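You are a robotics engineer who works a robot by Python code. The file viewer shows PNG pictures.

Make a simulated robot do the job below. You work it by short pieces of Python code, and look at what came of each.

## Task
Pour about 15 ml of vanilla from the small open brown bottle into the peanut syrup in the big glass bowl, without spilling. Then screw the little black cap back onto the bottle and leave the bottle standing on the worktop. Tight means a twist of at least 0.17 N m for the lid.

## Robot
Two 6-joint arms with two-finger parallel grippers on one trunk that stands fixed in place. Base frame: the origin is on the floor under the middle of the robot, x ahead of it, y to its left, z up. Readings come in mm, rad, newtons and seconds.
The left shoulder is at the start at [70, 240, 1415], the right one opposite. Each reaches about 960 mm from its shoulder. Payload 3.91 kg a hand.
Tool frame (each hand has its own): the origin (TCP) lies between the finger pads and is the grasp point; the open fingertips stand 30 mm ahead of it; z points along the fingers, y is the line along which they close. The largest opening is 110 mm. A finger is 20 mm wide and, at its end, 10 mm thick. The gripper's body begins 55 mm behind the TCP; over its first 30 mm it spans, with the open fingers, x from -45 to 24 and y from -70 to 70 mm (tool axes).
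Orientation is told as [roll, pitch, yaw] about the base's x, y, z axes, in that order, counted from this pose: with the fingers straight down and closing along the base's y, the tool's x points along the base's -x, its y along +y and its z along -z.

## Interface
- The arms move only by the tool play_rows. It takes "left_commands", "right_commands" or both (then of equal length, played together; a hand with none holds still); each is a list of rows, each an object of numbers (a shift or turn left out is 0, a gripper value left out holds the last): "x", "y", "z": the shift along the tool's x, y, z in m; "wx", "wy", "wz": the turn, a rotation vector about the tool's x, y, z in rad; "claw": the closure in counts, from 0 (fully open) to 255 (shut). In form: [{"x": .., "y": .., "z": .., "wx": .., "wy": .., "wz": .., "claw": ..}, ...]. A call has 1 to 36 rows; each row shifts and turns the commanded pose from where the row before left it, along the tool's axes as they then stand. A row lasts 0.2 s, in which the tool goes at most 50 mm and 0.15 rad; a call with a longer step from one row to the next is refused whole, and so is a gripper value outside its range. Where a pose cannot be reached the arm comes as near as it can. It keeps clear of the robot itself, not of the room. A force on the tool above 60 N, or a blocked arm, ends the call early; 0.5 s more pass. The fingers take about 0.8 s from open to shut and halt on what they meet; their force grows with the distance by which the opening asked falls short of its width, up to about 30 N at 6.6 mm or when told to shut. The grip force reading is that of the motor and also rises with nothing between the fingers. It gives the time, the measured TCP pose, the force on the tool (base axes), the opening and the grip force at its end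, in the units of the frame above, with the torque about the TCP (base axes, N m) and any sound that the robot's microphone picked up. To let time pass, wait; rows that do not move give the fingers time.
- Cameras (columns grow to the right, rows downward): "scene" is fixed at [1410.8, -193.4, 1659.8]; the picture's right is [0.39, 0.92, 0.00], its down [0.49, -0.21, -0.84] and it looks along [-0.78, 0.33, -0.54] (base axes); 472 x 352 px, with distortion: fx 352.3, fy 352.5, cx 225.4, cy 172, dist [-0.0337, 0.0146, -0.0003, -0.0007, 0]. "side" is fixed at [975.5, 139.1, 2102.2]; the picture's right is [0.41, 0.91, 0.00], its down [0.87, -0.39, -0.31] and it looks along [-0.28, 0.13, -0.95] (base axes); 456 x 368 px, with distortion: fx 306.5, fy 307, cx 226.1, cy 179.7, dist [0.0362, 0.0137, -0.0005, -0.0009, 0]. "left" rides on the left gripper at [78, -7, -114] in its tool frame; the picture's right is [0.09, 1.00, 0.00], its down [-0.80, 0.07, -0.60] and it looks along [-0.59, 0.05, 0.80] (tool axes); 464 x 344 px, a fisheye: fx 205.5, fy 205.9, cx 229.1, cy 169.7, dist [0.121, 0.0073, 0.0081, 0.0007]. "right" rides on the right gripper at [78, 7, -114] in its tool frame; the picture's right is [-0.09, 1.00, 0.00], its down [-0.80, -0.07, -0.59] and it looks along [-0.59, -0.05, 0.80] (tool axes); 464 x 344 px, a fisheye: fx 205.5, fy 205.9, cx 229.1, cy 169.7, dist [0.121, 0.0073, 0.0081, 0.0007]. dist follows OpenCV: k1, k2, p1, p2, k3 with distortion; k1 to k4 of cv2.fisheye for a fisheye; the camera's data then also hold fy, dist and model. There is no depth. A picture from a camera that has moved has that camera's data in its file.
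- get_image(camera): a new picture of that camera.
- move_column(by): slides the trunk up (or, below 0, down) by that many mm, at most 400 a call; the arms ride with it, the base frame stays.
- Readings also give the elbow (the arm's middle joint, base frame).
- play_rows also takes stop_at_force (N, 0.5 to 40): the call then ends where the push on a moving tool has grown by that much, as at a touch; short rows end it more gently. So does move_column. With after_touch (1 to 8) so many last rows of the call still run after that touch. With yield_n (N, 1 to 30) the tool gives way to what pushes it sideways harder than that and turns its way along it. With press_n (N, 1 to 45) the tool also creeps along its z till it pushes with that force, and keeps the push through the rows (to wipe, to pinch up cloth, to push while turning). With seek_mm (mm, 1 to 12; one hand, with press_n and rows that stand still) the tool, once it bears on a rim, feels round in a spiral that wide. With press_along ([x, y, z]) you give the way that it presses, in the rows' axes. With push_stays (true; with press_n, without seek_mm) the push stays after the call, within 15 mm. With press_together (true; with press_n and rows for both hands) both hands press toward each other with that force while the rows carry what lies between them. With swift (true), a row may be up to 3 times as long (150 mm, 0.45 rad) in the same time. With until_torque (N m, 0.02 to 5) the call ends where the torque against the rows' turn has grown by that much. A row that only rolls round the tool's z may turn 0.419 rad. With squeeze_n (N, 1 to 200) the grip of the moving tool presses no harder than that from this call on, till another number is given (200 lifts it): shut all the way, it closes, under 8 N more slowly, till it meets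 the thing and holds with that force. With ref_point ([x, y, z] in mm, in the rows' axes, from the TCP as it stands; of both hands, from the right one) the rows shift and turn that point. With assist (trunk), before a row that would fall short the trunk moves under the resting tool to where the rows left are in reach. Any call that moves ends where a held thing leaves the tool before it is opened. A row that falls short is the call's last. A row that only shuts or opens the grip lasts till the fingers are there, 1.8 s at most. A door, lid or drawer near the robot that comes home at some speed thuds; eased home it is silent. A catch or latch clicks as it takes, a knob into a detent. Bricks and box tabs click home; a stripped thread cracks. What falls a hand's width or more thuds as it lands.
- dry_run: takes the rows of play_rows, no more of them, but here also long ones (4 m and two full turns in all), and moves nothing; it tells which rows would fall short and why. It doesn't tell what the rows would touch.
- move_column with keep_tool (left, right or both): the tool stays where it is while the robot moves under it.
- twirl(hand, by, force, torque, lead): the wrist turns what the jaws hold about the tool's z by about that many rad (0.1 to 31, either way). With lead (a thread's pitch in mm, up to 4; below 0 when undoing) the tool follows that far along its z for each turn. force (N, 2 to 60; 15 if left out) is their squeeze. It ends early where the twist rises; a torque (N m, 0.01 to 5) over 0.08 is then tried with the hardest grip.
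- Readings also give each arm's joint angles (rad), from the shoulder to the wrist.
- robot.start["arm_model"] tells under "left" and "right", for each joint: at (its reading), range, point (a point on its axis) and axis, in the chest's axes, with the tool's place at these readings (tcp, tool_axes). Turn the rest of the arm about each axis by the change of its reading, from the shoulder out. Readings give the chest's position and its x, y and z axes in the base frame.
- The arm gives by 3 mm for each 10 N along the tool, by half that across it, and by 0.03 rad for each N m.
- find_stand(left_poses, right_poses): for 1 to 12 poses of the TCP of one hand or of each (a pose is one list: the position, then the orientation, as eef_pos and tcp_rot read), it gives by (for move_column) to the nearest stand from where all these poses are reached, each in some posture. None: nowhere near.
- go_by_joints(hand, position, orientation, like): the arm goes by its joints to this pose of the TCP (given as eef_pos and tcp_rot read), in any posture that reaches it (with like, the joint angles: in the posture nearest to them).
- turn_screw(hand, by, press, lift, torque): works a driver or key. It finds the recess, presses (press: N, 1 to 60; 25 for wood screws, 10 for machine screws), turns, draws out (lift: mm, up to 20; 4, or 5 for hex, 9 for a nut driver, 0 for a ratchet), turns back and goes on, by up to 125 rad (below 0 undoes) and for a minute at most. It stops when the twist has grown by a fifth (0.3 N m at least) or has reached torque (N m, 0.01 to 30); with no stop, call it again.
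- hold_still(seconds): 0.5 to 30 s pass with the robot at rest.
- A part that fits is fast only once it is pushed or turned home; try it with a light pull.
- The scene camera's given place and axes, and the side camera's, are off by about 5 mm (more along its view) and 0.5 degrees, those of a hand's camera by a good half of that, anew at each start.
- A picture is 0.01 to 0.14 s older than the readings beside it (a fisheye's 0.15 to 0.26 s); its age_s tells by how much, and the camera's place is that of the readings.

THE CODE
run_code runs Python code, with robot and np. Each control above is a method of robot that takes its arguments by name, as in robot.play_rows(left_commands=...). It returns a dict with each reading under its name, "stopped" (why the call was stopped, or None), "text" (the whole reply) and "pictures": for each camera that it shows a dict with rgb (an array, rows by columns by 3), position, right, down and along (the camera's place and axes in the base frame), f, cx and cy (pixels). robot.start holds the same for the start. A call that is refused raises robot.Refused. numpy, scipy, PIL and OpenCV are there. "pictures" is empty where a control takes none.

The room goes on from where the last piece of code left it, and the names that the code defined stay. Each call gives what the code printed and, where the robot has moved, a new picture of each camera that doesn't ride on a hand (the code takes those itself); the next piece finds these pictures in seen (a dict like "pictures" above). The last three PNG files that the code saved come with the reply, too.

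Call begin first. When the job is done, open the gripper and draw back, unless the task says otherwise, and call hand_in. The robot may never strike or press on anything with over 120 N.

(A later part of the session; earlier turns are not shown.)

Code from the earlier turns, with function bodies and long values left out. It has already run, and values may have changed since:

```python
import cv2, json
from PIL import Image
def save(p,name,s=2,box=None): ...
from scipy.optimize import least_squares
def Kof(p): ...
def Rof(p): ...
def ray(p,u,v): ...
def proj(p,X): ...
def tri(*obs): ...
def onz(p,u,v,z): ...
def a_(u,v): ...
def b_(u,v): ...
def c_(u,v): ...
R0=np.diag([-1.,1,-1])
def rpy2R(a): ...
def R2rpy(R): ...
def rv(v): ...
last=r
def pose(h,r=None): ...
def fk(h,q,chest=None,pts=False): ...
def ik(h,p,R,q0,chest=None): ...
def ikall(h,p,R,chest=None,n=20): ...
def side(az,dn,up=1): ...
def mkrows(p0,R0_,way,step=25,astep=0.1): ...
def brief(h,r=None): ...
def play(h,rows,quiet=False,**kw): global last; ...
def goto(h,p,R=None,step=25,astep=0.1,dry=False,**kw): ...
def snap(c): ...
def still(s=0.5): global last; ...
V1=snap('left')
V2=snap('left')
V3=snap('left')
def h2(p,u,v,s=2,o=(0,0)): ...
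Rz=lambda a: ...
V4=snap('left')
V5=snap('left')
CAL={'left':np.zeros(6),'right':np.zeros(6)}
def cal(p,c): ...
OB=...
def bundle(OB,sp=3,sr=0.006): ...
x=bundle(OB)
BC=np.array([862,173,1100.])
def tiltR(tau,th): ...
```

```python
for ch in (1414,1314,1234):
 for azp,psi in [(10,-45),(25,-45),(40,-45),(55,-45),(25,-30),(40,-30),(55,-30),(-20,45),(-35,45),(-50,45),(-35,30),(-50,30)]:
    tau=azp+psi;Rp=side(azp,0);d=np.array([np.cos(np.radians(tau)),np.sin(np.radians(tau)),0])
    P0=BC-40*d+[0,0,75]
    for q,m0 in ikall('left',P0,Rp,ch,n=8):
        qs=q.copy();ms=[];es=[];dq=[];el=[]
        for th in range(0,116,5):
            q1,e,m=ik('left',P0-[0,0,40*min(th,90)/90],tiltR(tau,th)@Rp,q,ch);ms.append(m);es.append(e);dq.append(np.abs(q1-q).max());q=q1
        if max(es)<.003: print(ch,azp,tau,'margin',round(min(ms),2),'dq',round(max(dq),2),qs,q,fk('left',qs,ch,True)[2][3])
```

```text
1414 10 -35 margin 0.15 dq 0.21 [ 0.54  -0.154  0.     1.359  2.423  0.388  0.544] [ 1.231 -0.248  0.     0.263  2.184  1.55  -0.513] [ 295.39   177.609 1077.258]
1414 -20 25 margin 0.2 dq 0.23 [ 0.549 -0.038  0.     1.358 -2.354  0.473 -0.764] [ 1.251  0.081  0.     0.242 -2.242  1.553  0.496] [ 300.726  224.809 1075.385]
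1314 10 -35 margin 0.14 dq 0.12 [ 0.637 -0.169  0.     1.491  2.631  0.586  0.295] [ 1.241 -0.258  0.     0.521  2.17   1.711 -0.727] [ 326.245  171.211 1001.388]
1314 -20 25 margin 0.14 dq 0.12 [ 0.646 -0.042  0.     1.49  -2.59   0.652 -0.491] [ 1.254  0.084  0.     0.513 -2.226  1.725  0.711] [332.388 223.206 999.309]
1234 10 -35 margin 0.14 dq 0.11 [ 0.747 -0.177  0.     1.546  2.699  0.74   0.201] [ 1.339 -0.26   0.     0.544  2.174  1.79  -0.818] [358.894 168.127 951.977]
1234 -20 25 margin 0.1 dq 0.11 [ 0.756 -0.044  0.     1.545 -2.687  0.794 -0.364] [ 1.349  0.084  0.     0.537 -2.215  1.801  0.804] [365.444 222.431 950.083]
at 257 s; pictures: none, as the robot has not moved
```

```python
goto('left',[480,600,1220],Rz(0)@R0)
for az in (30,40):
  for p in ([430,560,1170],[470,570,1170],[440,536,1050],[430,531,965]): print(az,p,ikall('left',np.array(p,float),side(az,0),n=10))
```

```text
left t 261.4 pos [479.2, 601.0, 1221.5] rot [0.0, 0.0, -0.008] F [0.3, 0.2, 0.2]  T [0.01, 0.0, 0.0] w 110.1 gf 0.0 q [-0.356, 1.939, 0.0, 1.695, 1.892, -1.169, 0.119] stopped None
  >> ["left joints allow a turn about the tool's z of: [2.967, -2.793]"]
30 [430, 560, 1170] []
30 [470, 570, 1170] [(array([-0.686,  1.403,  0.   ,  2.122,  2.408,  1.202,  2.101]), np.float64(0.3908460266327949)), (array([-0.686,  1.404,  0.   ,  2.122, -0.734, -1.203, -1.04 ]), np.float64(0.390845620438224))]
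30 [440, 536, 1050] [(array([-0.526,  0.759,  0.   ,  1.959,  2.009,  0.82 ,  1.886]), np.float64(0.5539262141311123)), (array([-0.526,  0.76 ,  0.   ,  1.959, -1.133, -0.82 , -1.255]), np.float64(0.5538811267269597))]
30 [430, 531, 965] [(array([-0.471,  0.562,  0.   ,  1.742,  1.675,  0.689,  2.095]), np.float64(0.6812254496128602)), (array([-0.471,  0.562,  0.   ,  1.742, -1.467, -0.689, -1.046]), np.float64(0.681166172053375))]
40 [430, 560, 1170] [(array([-0.651,  1.256,  0.   ,  2.221,  2.428,  1.367,  1.918]), np.float64(0.292740789018231)), (array([-0.651,  1.256,  0.   ,  2.221, -0.713, -1.367, -1.223]), np.float64(0.2927371700252275))]
40 [470, 570, 1170] [(array([-0.448,  1.085,  0.   ,  2.133,  2.45 ,  1.198,  1.724]), np.float64(0.38068182117687055)), (array([-0.448,  1.085,  0.   ,  2.133, -0.692, -1.198, -1.417]), np.float64(0.38068805336397427))]
40 [440, 536, 1050] [(array([-0.446,  0.644,  0.   ,  1.966,  2.058,  0.939,  1.721]), np.float64(0.5468754800098241)), (array([-0.447,  0.644,  0.   ,  1.966, -1.083, -0.939, -1.421]), np.float64(0.546831682616356))]
40 [430, 531, 965] [(array([-0.416,  0.48 ,  0.   ,  1.749,  1.773,  0.815,  1.927]), np.float64(0.7361479838684569)), (array([-0.416,  0.481,  0.   ,  1.749, -1.368, -0.816, -1.215]), np.float64(0.736084451970686))]
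at 261 s; pictures: scene, side
```

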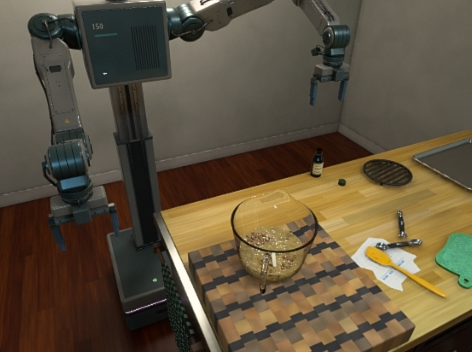

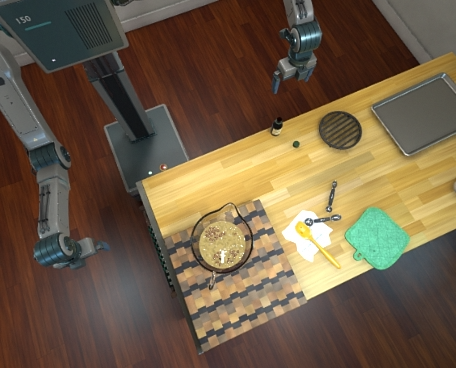

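```python
def gbj(h,p,R,like):
    global last
    last=robot.go_by_joints(hand=h,position=[float(v) for v in p],orientation=[float(v) for v in R2rpy(R)],like=[float(v) for v in like]);brief(h)
def jpath(h,q1):
    q0=np.array(last[h+'_joint angles'])
    for s in np.linspace(0,1,9):
        X,R,P=fk(h,q0*(1-s)+q1*s,pts=True);print(X,X+R@[78,0,-114],P[3])
pt=np.array([500,590,1190.]);q,e,m=ik('left',pt,side(35,5),[-0.6,1.3,0,2.1,2.4,1.2,1.9]);print(q,e,m,R2rpy(side(35,5)))
jpath('left',q)
gbj('left',pt,side(35,5),q)
```

```text
[-0.505  1.371  0.     2.098  2.658  1.155  1.901] 1.87600405797006e-13 0.20482694649624378 [ 0.     1.484 -2.531]
[ 474.846  599.476 1222.003] [ 396.414  600.046 1335.708] [ 140.074  622.586 1545.749]
[ 507.329  554.377 1195.577] [ 405.997  554.908 1289.45 ] [ 132.442  632.081 1518.822]
[ 536.714  517.521 1187.871] [ 421.943  509.226 1264.287] [ 123.605  639.601 1491.676]
[ 560.465  495.539 1193.277] [ 441.088  473.142 1259.067] [ 113.598  645.108 1464.479]
[ 575.657  491.51  1204.43 ] [ 458.579  454.551 1267.735] [ 102.469  648.576 1437.401]
[ 579.273  504.521 1213.942] [ 468.687  456.337 1281.245] [  90.277  649.985 1410.607]
[ 568.702  530.068 1216.07 ] [ 466.119  475.267 1290.598] [  77.091  649.33  1384.26 ]
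[ 542.319  561.179 1207.928] [ 447.501  502.989 1289.807] [  62.993  646.613 1358.517]
[ 500.  590. 1190.] [ 412.539  528.759 1277.641] [  48.073  641.849 1333.529]
left t 265.1 pos [500.3, 589.3, 1190.6] rot [-0.005, 1.483, -2.534] F [-0.4, -0.1, 0.1]  T [-0.01, 0.02, 0.01] w 110.1 gf 0.0 q [-0.543, 1.421, 0.0, 2.11, 2.658, 1.189, 1.955] stopped None
at 265 s; pictures: scene, side
```

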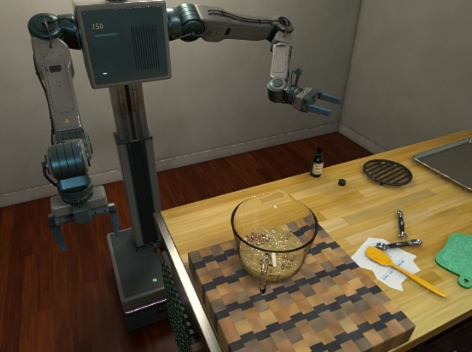

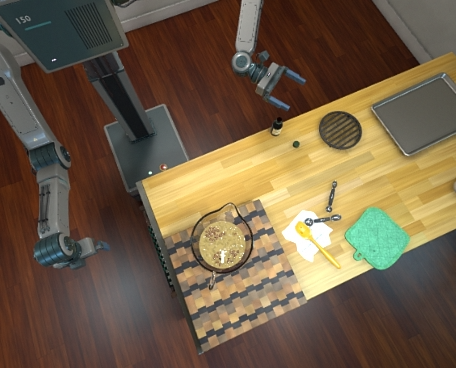

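```python
Rg=side(30,0);zg=Rg[:,2];Bx=np.array([508.5,576.5,0])
print(goto('left',Bx-100*zg+[0,0,1085],Rg,dry=True))
goto('left',Bx-100*zg+[0,0,1085],Rg,step=20)
goto('left',Bx-100*zg+[0,0,1010],Rg,step=20);still(.5);W1=snap('left');save(W1,'a')
goto('left',Bx-100*zg+[0,0,965],Rg,step=10);still(.5);W2=snap('left');save(W2,'b')
save(W2,'c',6,(180,20,300,190))
```

```text
every row is in reach
left t 267.5 pos [420.8, 527.1, 1084.9] rot [0.44, 1.569, -2.182] F [0.1, 1.0, 0.7]  T [-0.02, 0.01, 0.0] w 110.1 gf 0.1 q [-0.634, 0.887, 0.0, 2.094, 2.084, 0.956, 1.894] stopped None
  >> ["left joints allow a turn about the tool's z of: [4.887, -1.047]"]
left t 269.4 pos [421.9, 526.7, 1009.7] rot [0.731, 1.57, -1.884] F [-0.7, -0.9, -0.3]  T [0.03, 0.03, -0.01] w 110.1 gf 0.1 q [-0.543, 0.649, 0.0, 1.897, 1.845, 0.773, 1.97] stopped None
  >> ["left joints allow a turn about the tool's z of: [4.887, -1.047]"]
left t 271.5 pos [422.4, 527.2, 964.7] rot [1.183, 1.569, -1.439] F [0.7, -0.2, 0.2]  T [0.01, 0.0, -0.03] w 110.1 gf 0.2 q [-0.501, 0.562, 0.0, 1.765, 1.663, 0.703, 2.107] stopped None
  >> ["left joints allow a turn about the tool's z of: [5.061, -0.873]"]
at 272 s; pictures: scene, side, a.png, b.png, c.png
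```

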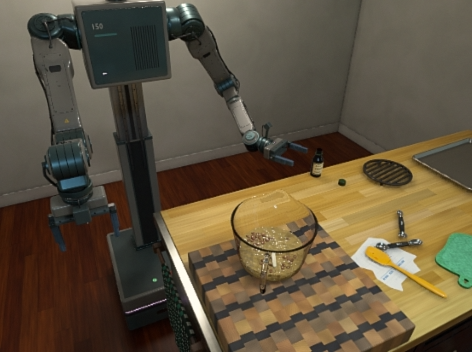

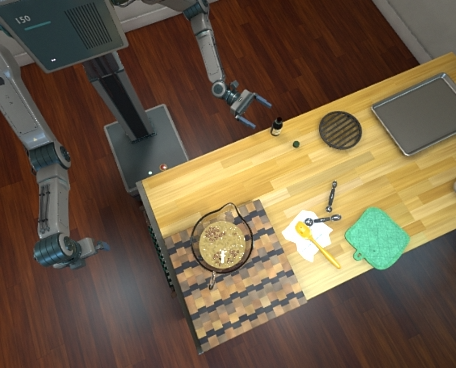

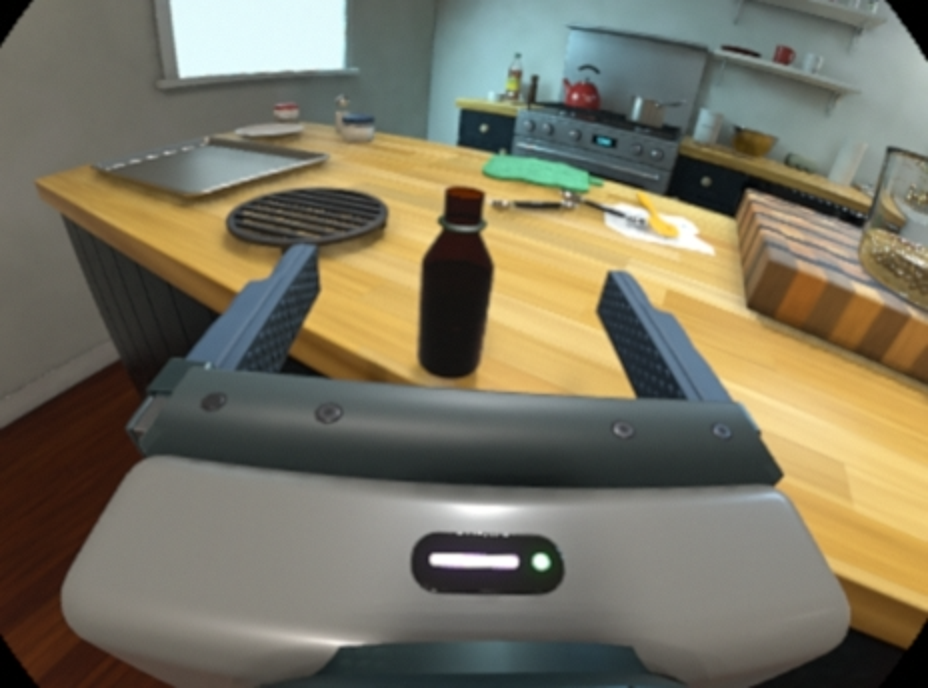

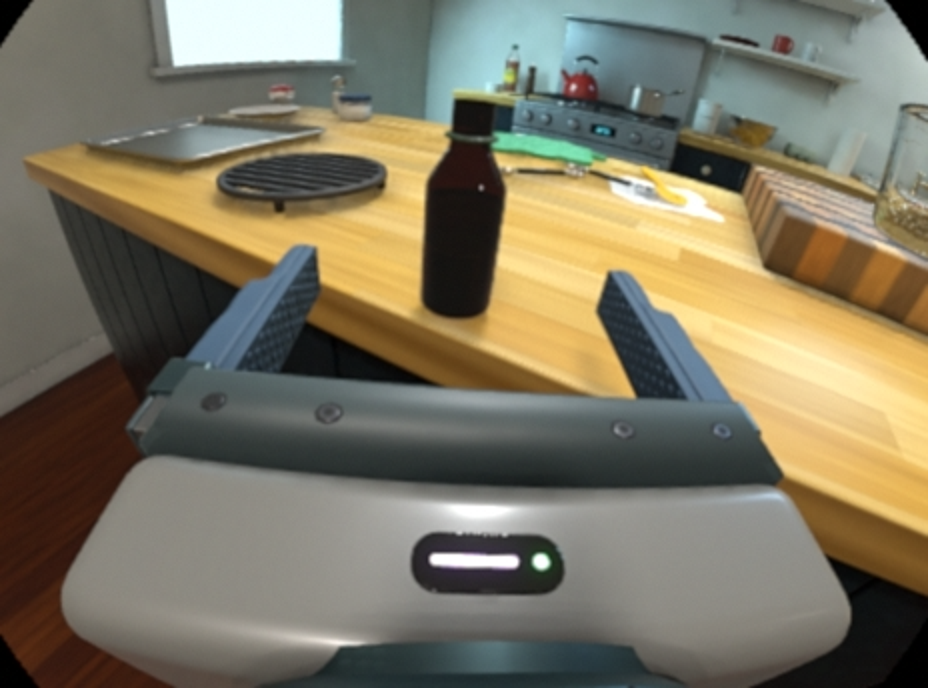

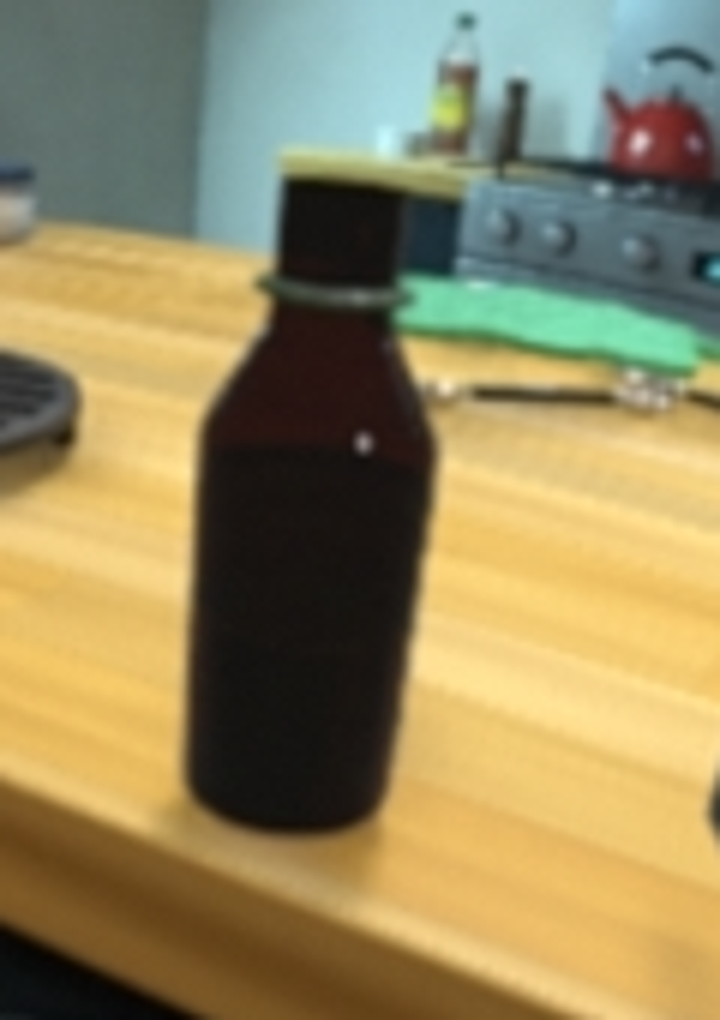

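```python
def avg(c,n=8):
    ps=[snap(c) for k in range(n)];p=dict(ps[-1]);p['f32']=np.mean([q['rgb'].astype(np.float32) for q in ps],0);p['rgb']=p['f32'].round().astype(np.uint8);return p
def rect(p,org,ex,ez,xr,zr,s=6):
    xs=np.arange(xr[0],xr[1],1/s);zs=np.arange(zr[1],zr[0],-1/s)
    X=org+xs[None,:,None]*ex+zs[:,None,None]*ez
    uv=proj(p,X.reshape(-1,3)).reshape(len(zs),len(xs),2).astype(np.float32)
    return cv2.remap(p.get('f32',p['rgb'].astype(np.float32)),uv[...,0],uv[...,1],cv2.INTER_CUBIC)
def grid(im,xr,zr,s=6,gain=1,d=10):
    im=np.clip(im*gain,0,255).astype(np.uint8).copy()
    for z in range(int(np.ceil(zr[0]/d))*d,int(zr[1]),d):
        y=int(round((zr[1]-z)*s));cv2.line(im,(0,y),(25,y),(255,0,0),1);cv2.putText(im,str(z),(28,y+4),0,.4,(0,0,255),1)
    for x in range(int(np.ceil(xr[0]/d))*d,int(xr[1]),d):
        u=int(round((x-xr[0])*s));cv2.line(im,(u,0),(u,20),(255,0,0),1);cv2.putText(im,str(x),(u-8,32),0,.4,(0,0,255),1)
    return im
def bview(p,Bc,zr=(890,1040),xr=(-35,35),h='left'):
    p=cal(p,CAL[h]);d=np.r_[Bc[:2]-p['position'][:2],0];d/=np.linalg.norm(d);ex=np.cross(d,[0,0,1.])
    return rect(p,np.r_[Bc[:2],0],ex,np.array([0,0,1.]),xr,zr)
W2=avg('left',12);print(W2['f32'][120,230],W2['f32'][85,233],cal(W2,CAL['left'])['position'])
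im=bview(W2,Bx);im1=bview(W1,Bx)
Image.fromarray(np.hstack([grid(im,(-35,35),(890,1040)),grid(im,(-35,35),(890,1040),gain=5),grid(im1,(-35,35),(890,1040),gain=5)])).save('a.png')
```

```text
[23.917 20.75  17.667] [41.667 21.25  17.75 ] [ 319.275  476.436 1040.645]
at 272 s; pictures: a.png
```

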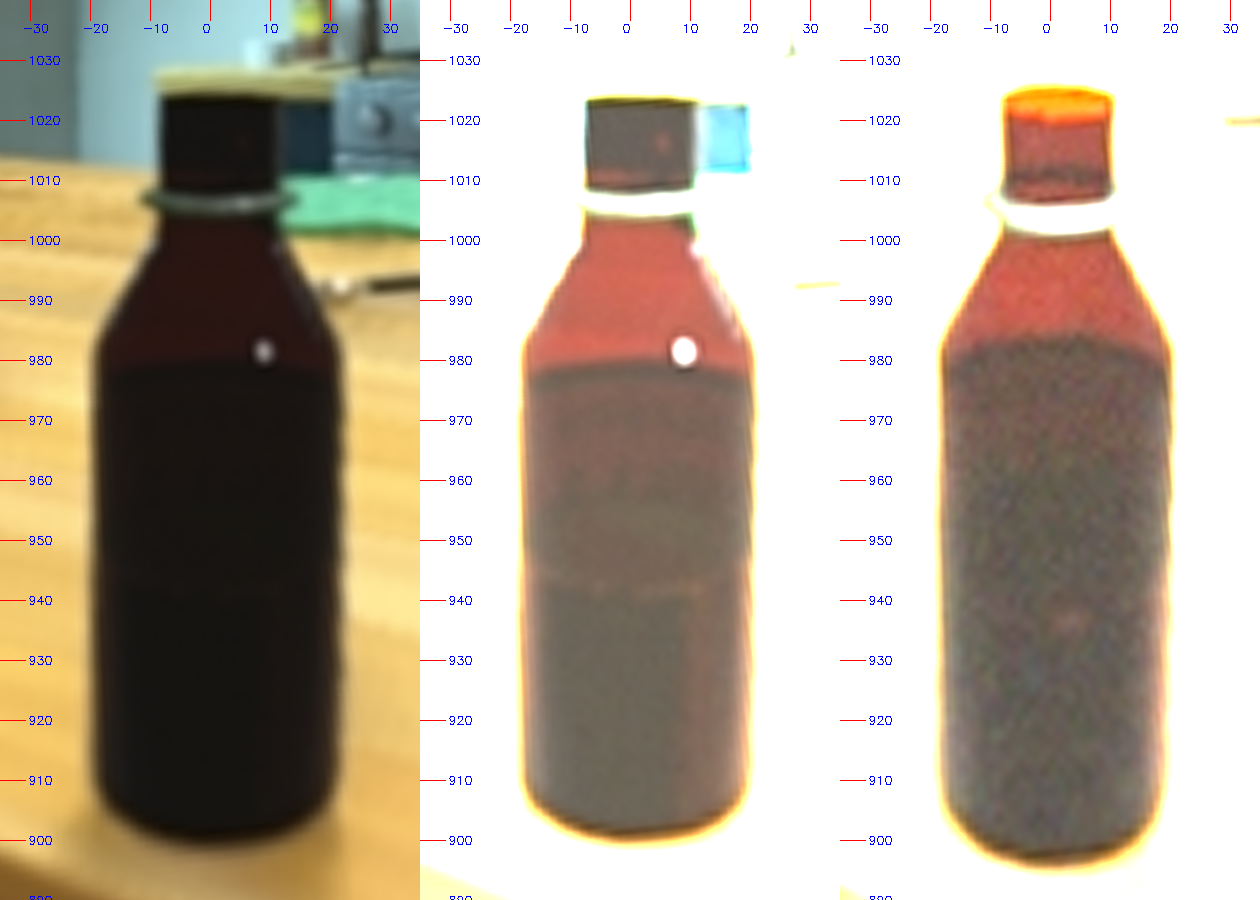

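```python
Bx=np.array([509.0,575.7,0])
goto('left',Bx-45*zg+[0,0,965],Rg,step=10);still(.5);W3=avg('left',8)
goto('left',Bx+[0,0,965],Rg,step=5,stop_at_force=5);still(.5);W4=avg('left',8);save(W4,'a')
ims=[bview(W,Bx) for W in (W3,W4)]
Image.fromarray(np.hstack([grid(ims[0],(-35,35),(890,1040),gain=4),grid(ims[1],(-35,35),(890,1040),gain=1),grid(ims[1],(-35,35),(890,1040),gain=4)])).save('b.png')
```

```text
left t 273.6 pos [469.9, 553.4, 965.0] rot [0.877, 1.568, -1.744] F [-0.2, -0.3, 0.2]  T [0.02, 0.01, 0.01] w 110.1 gf 0.1 q [-0.377, 0.585, 0.0, 1.667, 1.712, 0.641, 2.086] stopped None
  >> ["left joints allow a turn about the tool's z of: [5.061, -0.873]"]
left t 276.7 pos [508.9, 577.4, 965.1] rot [0.705, 1.569, -1.91] F [0.1, -0.6, 1.0]  T [-0.01, -0.01, -0.01] w 110.1 gf 0.0 q [-0.267, 0.588, 0.0, 1.564, 1.723, 0.585, 2.082] stopped None
  >> ["left joints allow a turn about the tool's z of: [5.061, -0.873]"]
at 277 s; pictures: scene, side, a.png, b.png
```

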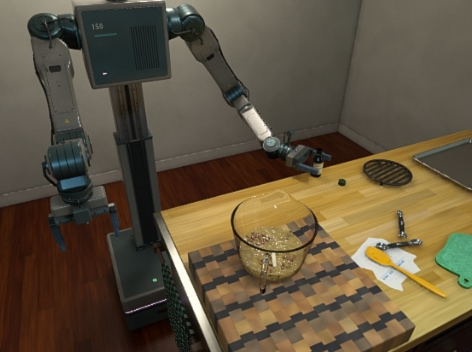

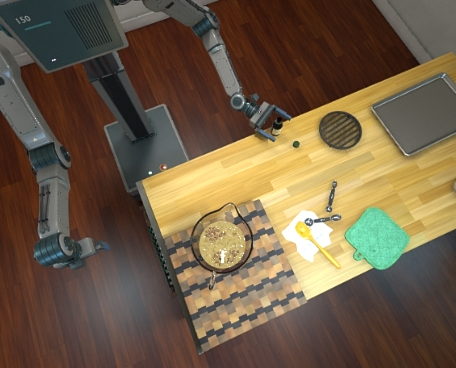

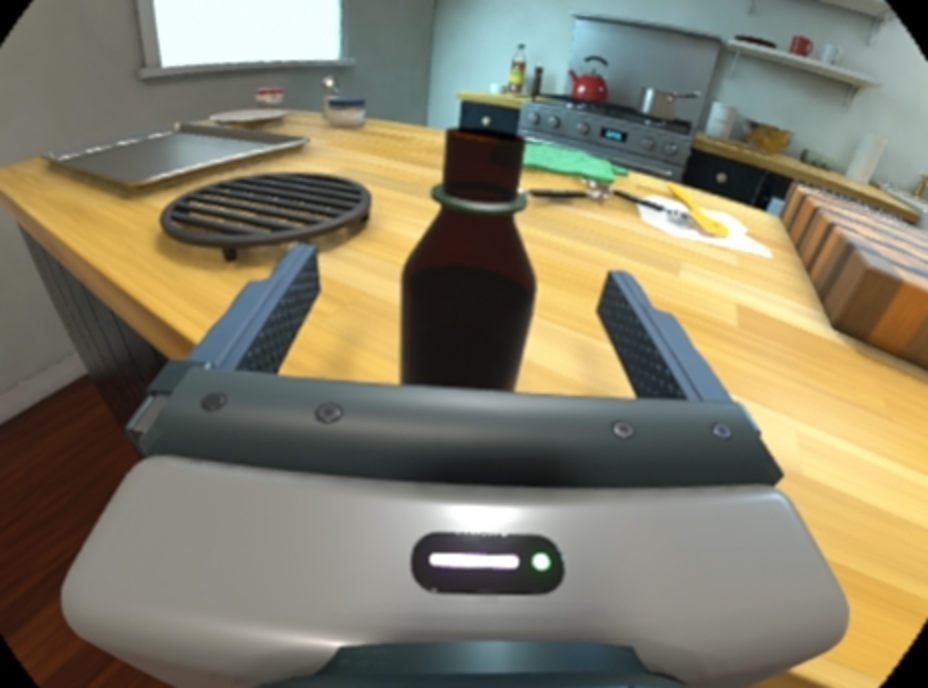

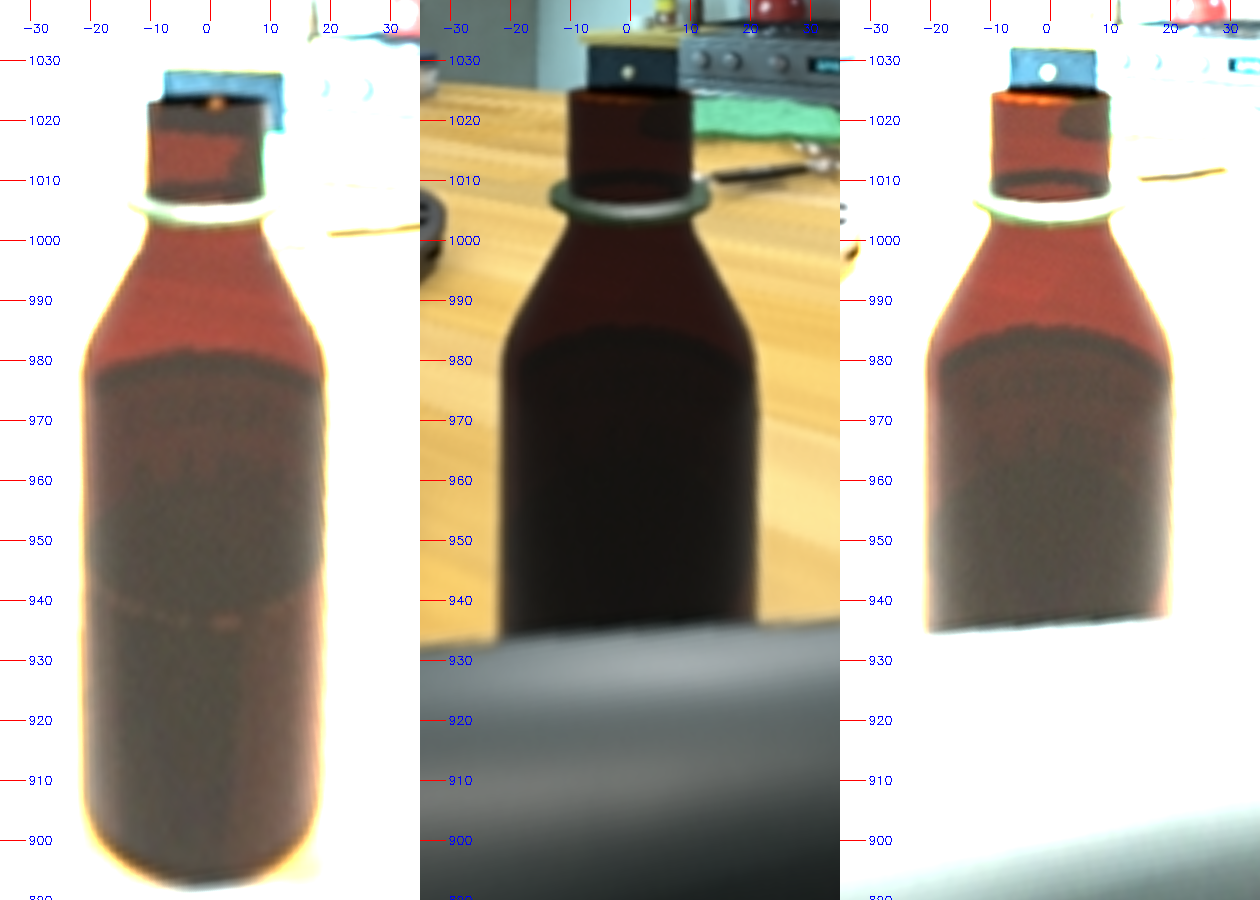

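```python
goto('left',Bx+[0,0,965],Rg,step=5)
play('left',[dict(claw=130),{},{}])
play('left',[dict(claw=255),{},{},{},{}],squeeze_n=18)
still(1);brief('left');G1=avg('left',8);save(G1,'a')
pG,RG=pose('left')
goto('left',pG+[0,0,30],RG,step=5);still(10);brief('left');G2=avg('left',8);save(G2,'b')
```

```text
left t 277.7 pos [509.2, 575.7, 965.3] rot [-2.323, 1.566, 1.34] F [0.9, -0.4, 0.1]  T [-0.02, 0.01, 0.0] w 110.1 gf 0.0 q [-0.267, 0.586, 0.0, 1.562, 1.703, 0.581, 2.093] stopped None
  >> ["left joints allow a turn about the tool's z of: [5.061, -0.873]"]
left t 279.1 pos [509.5, 575.9, 965.6] rot [-1.713, 1.569, 1.948] F [0.8, 0.0, -0.8] [0.0, -0.17, -0.01] T [0.0, 0.01, -0.02] w 54.1 gf 0.2 q [-0.267, 0.588, 0.0, 1.564, 1.712, 0.579, 2.087] stopped None
  >> ["left joints allow a turn about the tool's z of: [5.061, -0.873]"]
left t 281.1 pos [509.3, 575.9, 965.0] rot [-3.006, 1.567, 0.656] F [0.2, -0.3, -0.1] [-0.1, 0.04, 0.13] T [0.01, 0.01, 0.01] w 41.4 gf 17.8 q [-0.267, 0.586, 0.0, 1.562, 1.702, 0.581, 2.098] stopped None
  >> ["left joints allow a turn about the tool's z of: [5.061, -0.873]"]
left t 282.1 pos [509.2, 576.0, 965.0] rot [-2.903, 1.567, 0.759] F [-0.2, 0.0, -0.3] [0.22, 0.21, 0.16] T [0.06, 0.0, 0.02] w 41.4 gf 17.7 q [-0.267, 0.586, 0.0, 1.562, 1.703, 0.581, 2.098] stopped None
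left t 283.8 pos [510.0, 573.2, 994.5] rot [-2.809, 1.566, 0.852] F [0.7, 1.2, -1.3]  T [0.01, 0.04, 0.0] w 41.4 gf 17.6 q [-0.291, 0.637, 0.0, 1.653, 1.85, 0.611, 1.981] stopped None
  >> ["left joints allow a turn about the tool's z of: [4.887, -1.047]"]
left t 293.8 pos [509.8, 573.7, 994.5] rot [-2.836, 1.567, 0.826] F [0.0, -0.2, -0.6] [0.04, -0.01, -1.2] T [-0.03, 0.01, 0.0] w 41.4 gf 17.6 q [-0.293, 0.639, 0.0, 1.651, 1.848, 0.611, 1.983] stopped None
at 294 s; pictures: scene, side, a.png, b.png
```

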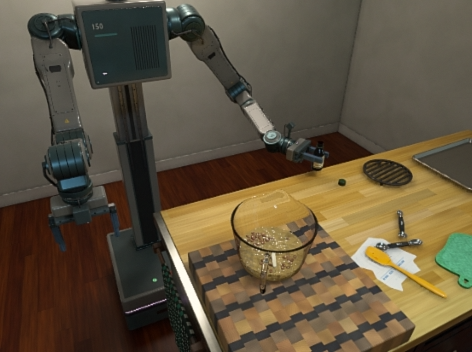

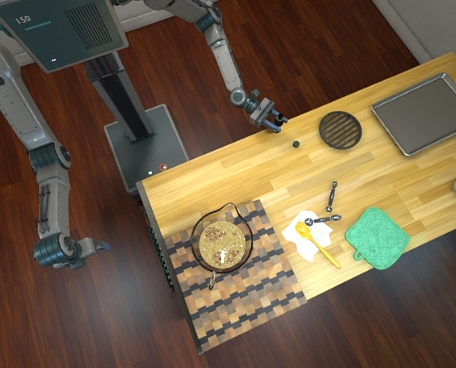

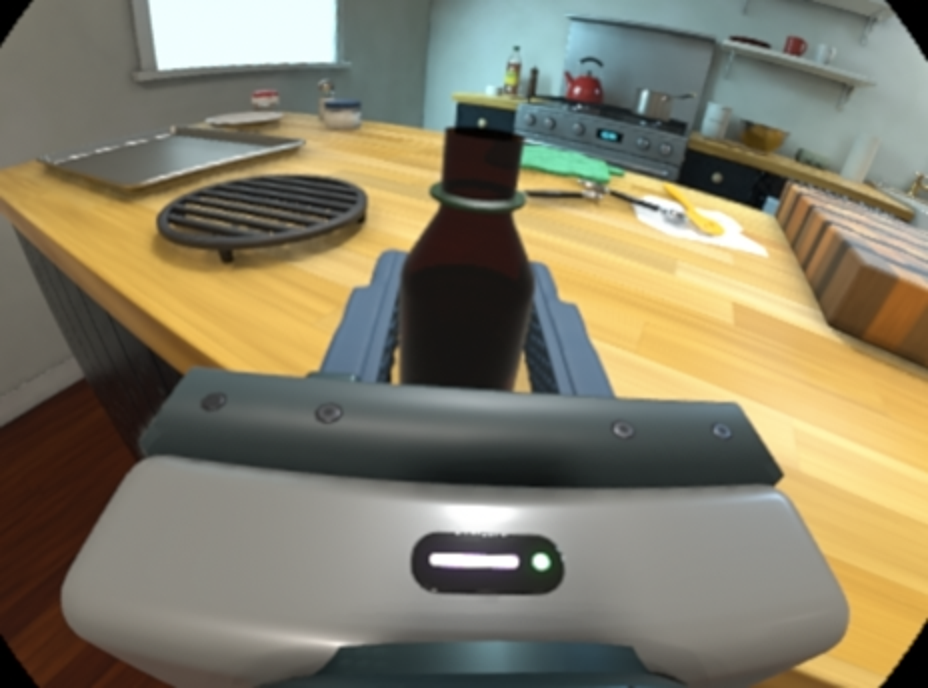

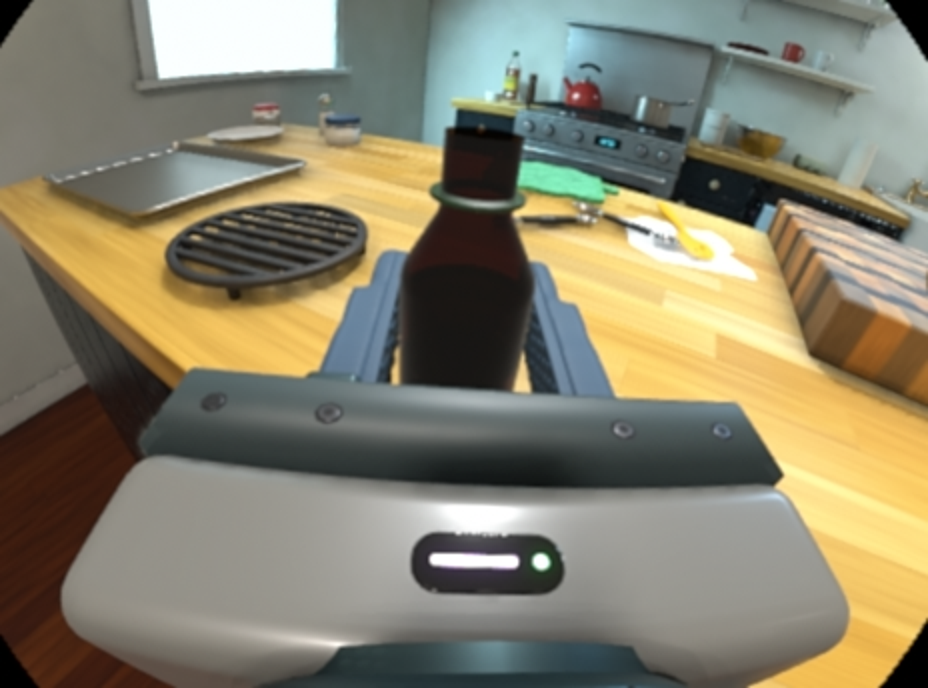

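```python
print(last['chest position'])
for p,az,dn in [([700,-60,1100],55,0),([640,-100,1100],60,0),([650,-200,1150],40,0),([540,200,965],55,0),([540,200,965],45,15),([560,250,965],50,10),([520,300,965],55,0)]:
    print(p,az,dn)
    for q,m in ikall('right',np.array(p,float),side(az,dn),n=14): print('   ',q,round(m,2),fk('right',q,pts=True)[2][3])
for p in ([540,200,1040],[560,250,1040],[520,300,1040]):
    for q,m in ikall('left',np.array(p,float),R0,n=14): print(p,q,round(m,2),fk('left',q,pts=True)[2][3])
```

```text
[3.9, 1.4, 1413.9]
[700, -60, 1100] 55 0
    [ 0.368 -0.051  0.     1.425 -1.776  0.97  -1.299] 0.35 [ 235.652 -219.384 1039.804]
    [ 0.368 -0.051  0.     1.426  1.366 -0.97   1.843] 0.35 [ 235.638 -219.484 1039.792]
[640, -100, 1100] 60 0
    [ 0.256  0.057  0.     1.583  1.476 -1.067  1.879] 0.46 [ 192.702 -263.833 1023.725]
    [ 0.256  0.057  0.     1.583 -1.666  1.067 -1.263] 0.46 [ 192.72  -263.715 1023.724]
[650, -200, 1150] 40 0
    [ 0.193  0.234  0.     1.785  1.341 -0.744  2.187] 0.64 [ 165.843 -335.591 1027.093]
    [ 0.193  0.234  0.     1.785 -1.801  0.744 -0.955] 0.64 [ 165.863 -335.457 1027.065]
[540, 200, 965] 55 0
[540, 200, 965] 45 15
[560, 250, 965] 50 10
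[520, 300, 965] 55 0
at 294 s; pictures: none, as the robot has not moved
```

```python
for ch in (1414,1300):
  for p in ([530,50],[530,110],[600,60],[600,130],[530,170]):
    out=[]
    for az,dn in [(20,0),(40,0),(60,0),(80,0),(40,15),(60,15)]:
        q,e,m=ik('right',np.r_[p,962.],side(az,dn),[0.2,-0.2,0,1.4,-1.7,0.9,-1.3],ch)
        out.append((az,dn,round(m,2) if e<.003 else None))
    q,e,m=ik('left',np.r_[p,1035.],R0,[0.3,0.3,0,1.5,0.5,-1.5,0.],ch)
    print(ch,p,out,'left',q,round(e,3),round(m,2))
```

```text
1414 [530, 50] [(20, 0, None), (40, 0, np.float64(0.0)), (60, 0, np.float64(0.12)), (80, 0, np.float64(0.2)), (40, 15, None), (60, 15, np.float64(0.08))] left [ 0.342 -0.401  0.     1.687 -0.356 -2.007 -0.023] 0.142 0.0
1414 [530, 110] [(20, 0, None), (40, 0, None), (60, 0, np.float64(0.01)), (80, 0, np.float64(0.09)), (40, 15, None), (60, 15, None)] left [ 0.29  -0.401  0.     1.79  -0.45  -2.007 -0.102] 0.071 0.0
1414 [600, 60] [(20, 0, None), (40, 0, np.float64(0.04)), (60, 0, np.float64(0.14)), (80, 0, np.float64(0.21)), (40, 15, None), (60, 15, np.float64(0.11))] left [ 0.494 -0.401  0.     1.5   -0.385 -2.001  0.032] 0.005 0.0
1414 [600, 130] [(20, 0, None), (40, 0, None), (60, 0, np.float64(0.03)), (80, 0, np.float64(0.1)), (40, 15, None), (60, 15, None)] left [ 0.474 -0.264  0.     1.564 -0.269 -2.007 -0.   ] 0.045 0.0
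1414 [530, 170] [(20, 0, None), (40, 0, None), (60, 0, None), (80, 0, None), (40, 15, None), (60, 15, None)] left [ 0.278 -0.245  0.     1.828 -0.294 -2.007 -0.081] 0.122 0.0
1300 [530, 50] [(20, 0, None), (40, 0, None), (60, 0, np.float64(0.03)), (80, 0, np.float64(0.14)), (40, 15, None), (60, 15, None)] left [ 0.422 -0.401  0.     1.779 -0.349 -2.007 -0.047] 0.359 0.0
1300 [530, 110] [(20, 0, None), (40, 0, None), (60, 0, None), (80, 0, np.float64(0.01)), (40, 15, None), (60, 15, None)] left [ 0.367 -0.401  0.     1.888 -0.462 -2.007 -0.146] 0.313 0.0
1300 [600, 60] [(20, 0, None), (40, 0, None), (60, 0, np.float64(0.07)), (80, 0, np.float64(0.17)), (40, 15, None), (60, 15, np.float64(0.03))] left [ 0.593 -0.401  0.     1.556 -0.379 -2.007  0.016] 0.235 0.0
1300 [600, 130] [(20, 0, None), (40, 0, None), (60, 0, None), (80, 0, np.float64(0.04)), (40, 15, None), (60, 15, None)] left [ 0.526 -0.375  0.     1.689 -0.465 -2.007 -0.084] 0.262 0.0
1300 [530, 170] [(20, 0, None), (40, 0, None), (60, 0, None), (80, 0, None), (40, 15, None), (60, 15, None)] left [ 0.328 -0.401  0.     1.975 -0.571 -2.007 -0.238] 0.325 0.0
at 294 s; pictures: none, as the robot has not moved
```

```python
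for ch in (1440,):
  for p in ([600,70],[620,100],[640,60],[640,100],[640,140],[670,60],[670,100],[670,140],[690,120]):
    out=[]
    for az,dn in [(50,0),(70,0),(85,0),(70,15),(85,15)]:
        q,e,m=ik('right',np.r_[p,962.],side(az,dn),[0.2,-0.2,0,1.4,-1.7,0.9,-1.3],ch)
        out.append((az,dn,float(round(m,2)) if e<.003 else None))
    o2=[]
    for z in (1035,1075):
        q,e,m=ik('left',np.r_[p,z],R0,[0.3,-0.1,0,1.5,-0.3,-1.8,0.],ch);o2.append((q[[1,5]],float(round(e,3))))
    print(ch,p,out,'left',o2)
```

```text
1440 [600, 70] [(50, 0, 0.09), (70, 0, 0.18), (85, 0, 0.21), (70, 15, 0.15), (85, 15, 0.19)] left [(array([-0.374, -1.951]), 0.0), (array([-0.398, -2.007]), 0.029)]
1440 [620, 100] [(50, 0, 0.06), (70, 0, 0.14), (85, 0, 0.18), (70, 15, 0.11), (85, 15, 0.15)] left [(array([-0.296, -1.953]), 0.0), (array([-0.313, -2.007]), 0.032)]
1440 [640, 60] [(50, 0, 0.13), (70, 0, 0.21), (85, 0, 0.24), (70, 15, 0.18), (85, 15, 0.22)] left [(array([-0.351, -1.896]), 0.0), (array([-0.365, -1.985]), 0.0)]
1440 [640, 100] [(50, 0, 0.07), (70, 0, 0.15), (85, 0, 0.19), (70, 15, 0.12), (85, 15, 0.16)] left [(array([-0.279, -1.926]), 0.0), (array([-0.291, -2.007]), 0.008)]
1440 [640, 140] [(50, 0, 0.02), (70, 0, 0.1), (85, 0, 0.14), (70, 15, 0.06), (85, 15, 0.11)] left [(array([-0.203, -1.949]), 0.0), (array([-0.213, -2.007]), 0.031)]
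1440 [670, 60] [(50, 0, 0.15), (70, 0, 0.22), (85, 0, 0.25), (70, 15, 0.2), (85, 15, 0.23)] left [(array([-0.323, -1.85 ]), 0.0), (array([-0.335, -1.939]), 0.0)]
1440 [670, 100] [(50, 0, 0.09), (70, 0, 0.17), (85, 0, 0.17), (70, 15, 0.14), (85, 15, 0.18)] left [(array([-0.257, -1.878]), 0.0), (array([-0.266, -1.967]), 0.0)]
1440 [670, 140] [(50, 0, 0.04), (70, 0, 0.12), (85, 0, None), (70, 15, 0.08), (85, 15, 0.13)] left [(array([-0.186, -1.9  ]), 0.0), (array([-0.193, -1.99 ]), 0.0)]
1440 [690, 120] [(50, 0, 0.08), (70, 0, 0.15), (85, 0, None), (70, 15, 0.12), (85, 15, 0.16)] left [(array([-0.21 , -1.852]), 0.0), (array([-0.217, -1.941]), 0.0)]
at 294 s; pictures: none, as the robot has not moved
```

```python
pt=np.array([660,-200,1150.]);q,e,m=ik('right',pt,side(50,0),[0.193,0.234,0,1.785,1.341,-0.744,2.187]);print(q,e,m)
jpath('right',q)
gbj('right',pt,side(50,0),q)
still(.5);save(snap('right'),'a')
```

```text
[ 0.271  0.27   0.     1.668  1.542 -0.902  2.044] 5.5749616787138414e-11 0.6715203031364247
[ 722.276 -240.742 1104.236] [ 643.9   -240.474 1217.983] [ 388.545 -240.396 1156.21 ]
[ 728.054 -229.488 1082.986] [ 637.52  -230.444 1187.312] [ 369.191 -254.235 1134.343]
[ 729.963 -216.501 1071.399] [ 632.25  -218.219 1169.023] [ 348.043 -268.059 1114.276]
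[ 727.658 -203.872 1069.214] [ 627.193 -207.864 1163.935] [ 325.286 -281.85  1096.173]
[ 721.038 -193.519 1075.502] [ 621.449 -203.605 1170.693] [ 301.122 -295.595 1080.176]
[ 710.305 -187.046 1088.774] [ 614.441 -208.866 1185.805] [ 275.766 -309.277 1066.406]
[ 695.979 -185.63  1107.108] [ 606.08  -225.37  1204.166] [ 249.444 -322.88  1054.961]
[ 678.87  -189.926 1128.296] [ 596.692 -252.532 1219.995] [ 222.389 -336.389 1045.916]
[ 660. -200. 1150.] [ 586.72  -287.331 1228.002] [ 194.842 -349.789 1039.321]
code21:4: UserWarning: Gimbal lock detected. Setting third angle to zero since it is not possible to uniquely determine all angles.
  gbj('right',pt,side(50,0),q)
Traceback (most recent call last):
  File "code21", line 4, in <module>
    gbj('right',pt,side(50,0),q)
    ~~~^^^^^^^^^^^^^^^^^^^^^^^^^
  File "code13", line 4, in gbj
    last=robot.go_by_joints(hand=h,position=[float(v) for v in p],orientation=[float(v) for v in R2rpy(R)],like=[float(v) for v in like]);brief(h)
Refused: it found no way there; nothing moved
at 294 s; pictures: scene, side
```

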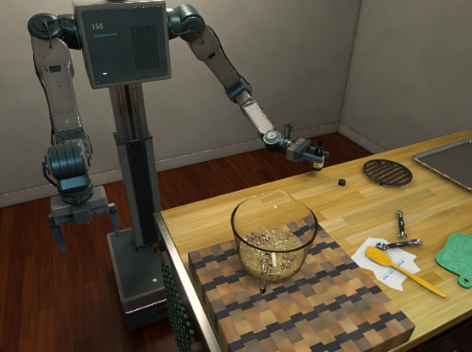

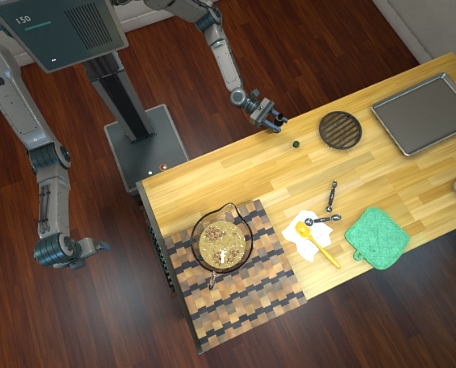

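```python
import warnings;warnings.filterwarnings('ignore')
def jway(h,q1,n=10):
    q0=np.array(last[h+'_joint angles']);return [fk(h,q0*(1-s)+q1*s) for s in np.linspace(0,1,n+1)[1:]]
way=jway('right',q);rows=mkrows(*pose('right'),way,30,0.13);print(len(rows))
t=robot.dry_run(right_commands=rows[:36])['text'];print(t)
if 'every row is in reach' in t:
    play('right',rows);still(.5);save(snap('right'),'a')
```

```text
27
every row is in reach
right t 300.4 pos [657.7, -201.9, 1150.7] rot [-2.994, 1.569, 1.022] F [0.5, -0.8, -0.1]  T [0.02, -0.02, -0.02] w 109.8 gf 0.1 q [0.262, 0.281, 0.0, 1.682, 1.555, -0.899, 2.046] stopped None
  >> ["right joints allow a turn about the tool's z of: [0.873, -5.061]"]
at 301 s; pictures: scene, side, a.png
```

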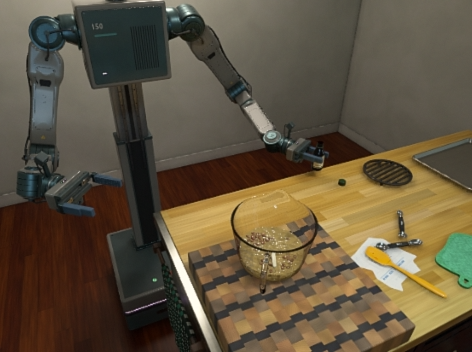

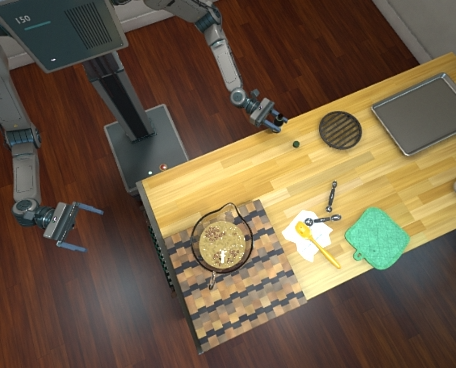

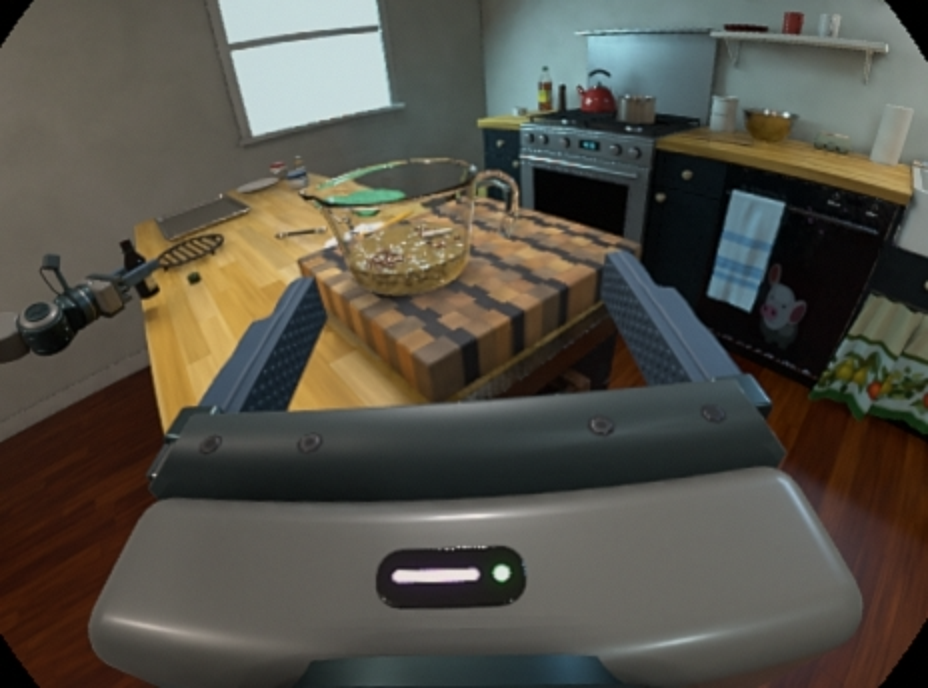

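```python
RV0=snap('right')
print(goto('right',[780,-25,1110],side(68,0),dry=True))
goto('right',[780,-25,1110],side(68,0),step=20);still(.5);RV1=snap('right');save(RV1,'a')
rows=mkrows(*pose('left'),[([540,540,1060],side(30,0)),([680,330,1160],side(15,0))],15,0.05);print(len(rows))
t=robot.dry_run(left_commands=rows[:36])['text'];print(t)
if 'every row is in reach' in t:
    play('left',rows);still(1);LV1=snap('left');save(LV1,'b')
```

```text
every row is in reach
right t 303.7 pos [778.8, -24.7, 1109.4] rot [-2.134, 1.57, 2.194] F [0.2, 0.1, 0.2]  T [0.0, -0.01, 0.0] w 109.8 gf 0.1 q [0.688, -0.059, 0.0, 0.941, 1.503, -1.152, 1.632] stopped None
  >> ["right joints allow a turn about the tool's z of: [1.396, -4.538]"]
25
every row is in reach
left t 309.8 pos [680.2, 328.7, 1160.7] rot [2.161, 1.568, -0.717] F [0.4, -0.3, -1.3]  T [0.04, 0.03, 0.0] w 41.4 gf 17.6 q [0.178, 0.12, 0.0, 1.864, 2.667, 0.548, 0.536] stopped None
  >> ["left joints allow a turn about the tool's z of: [3.491, -2.443]"]
at 311 s; pictures: scene, side, a.png, b.png
```

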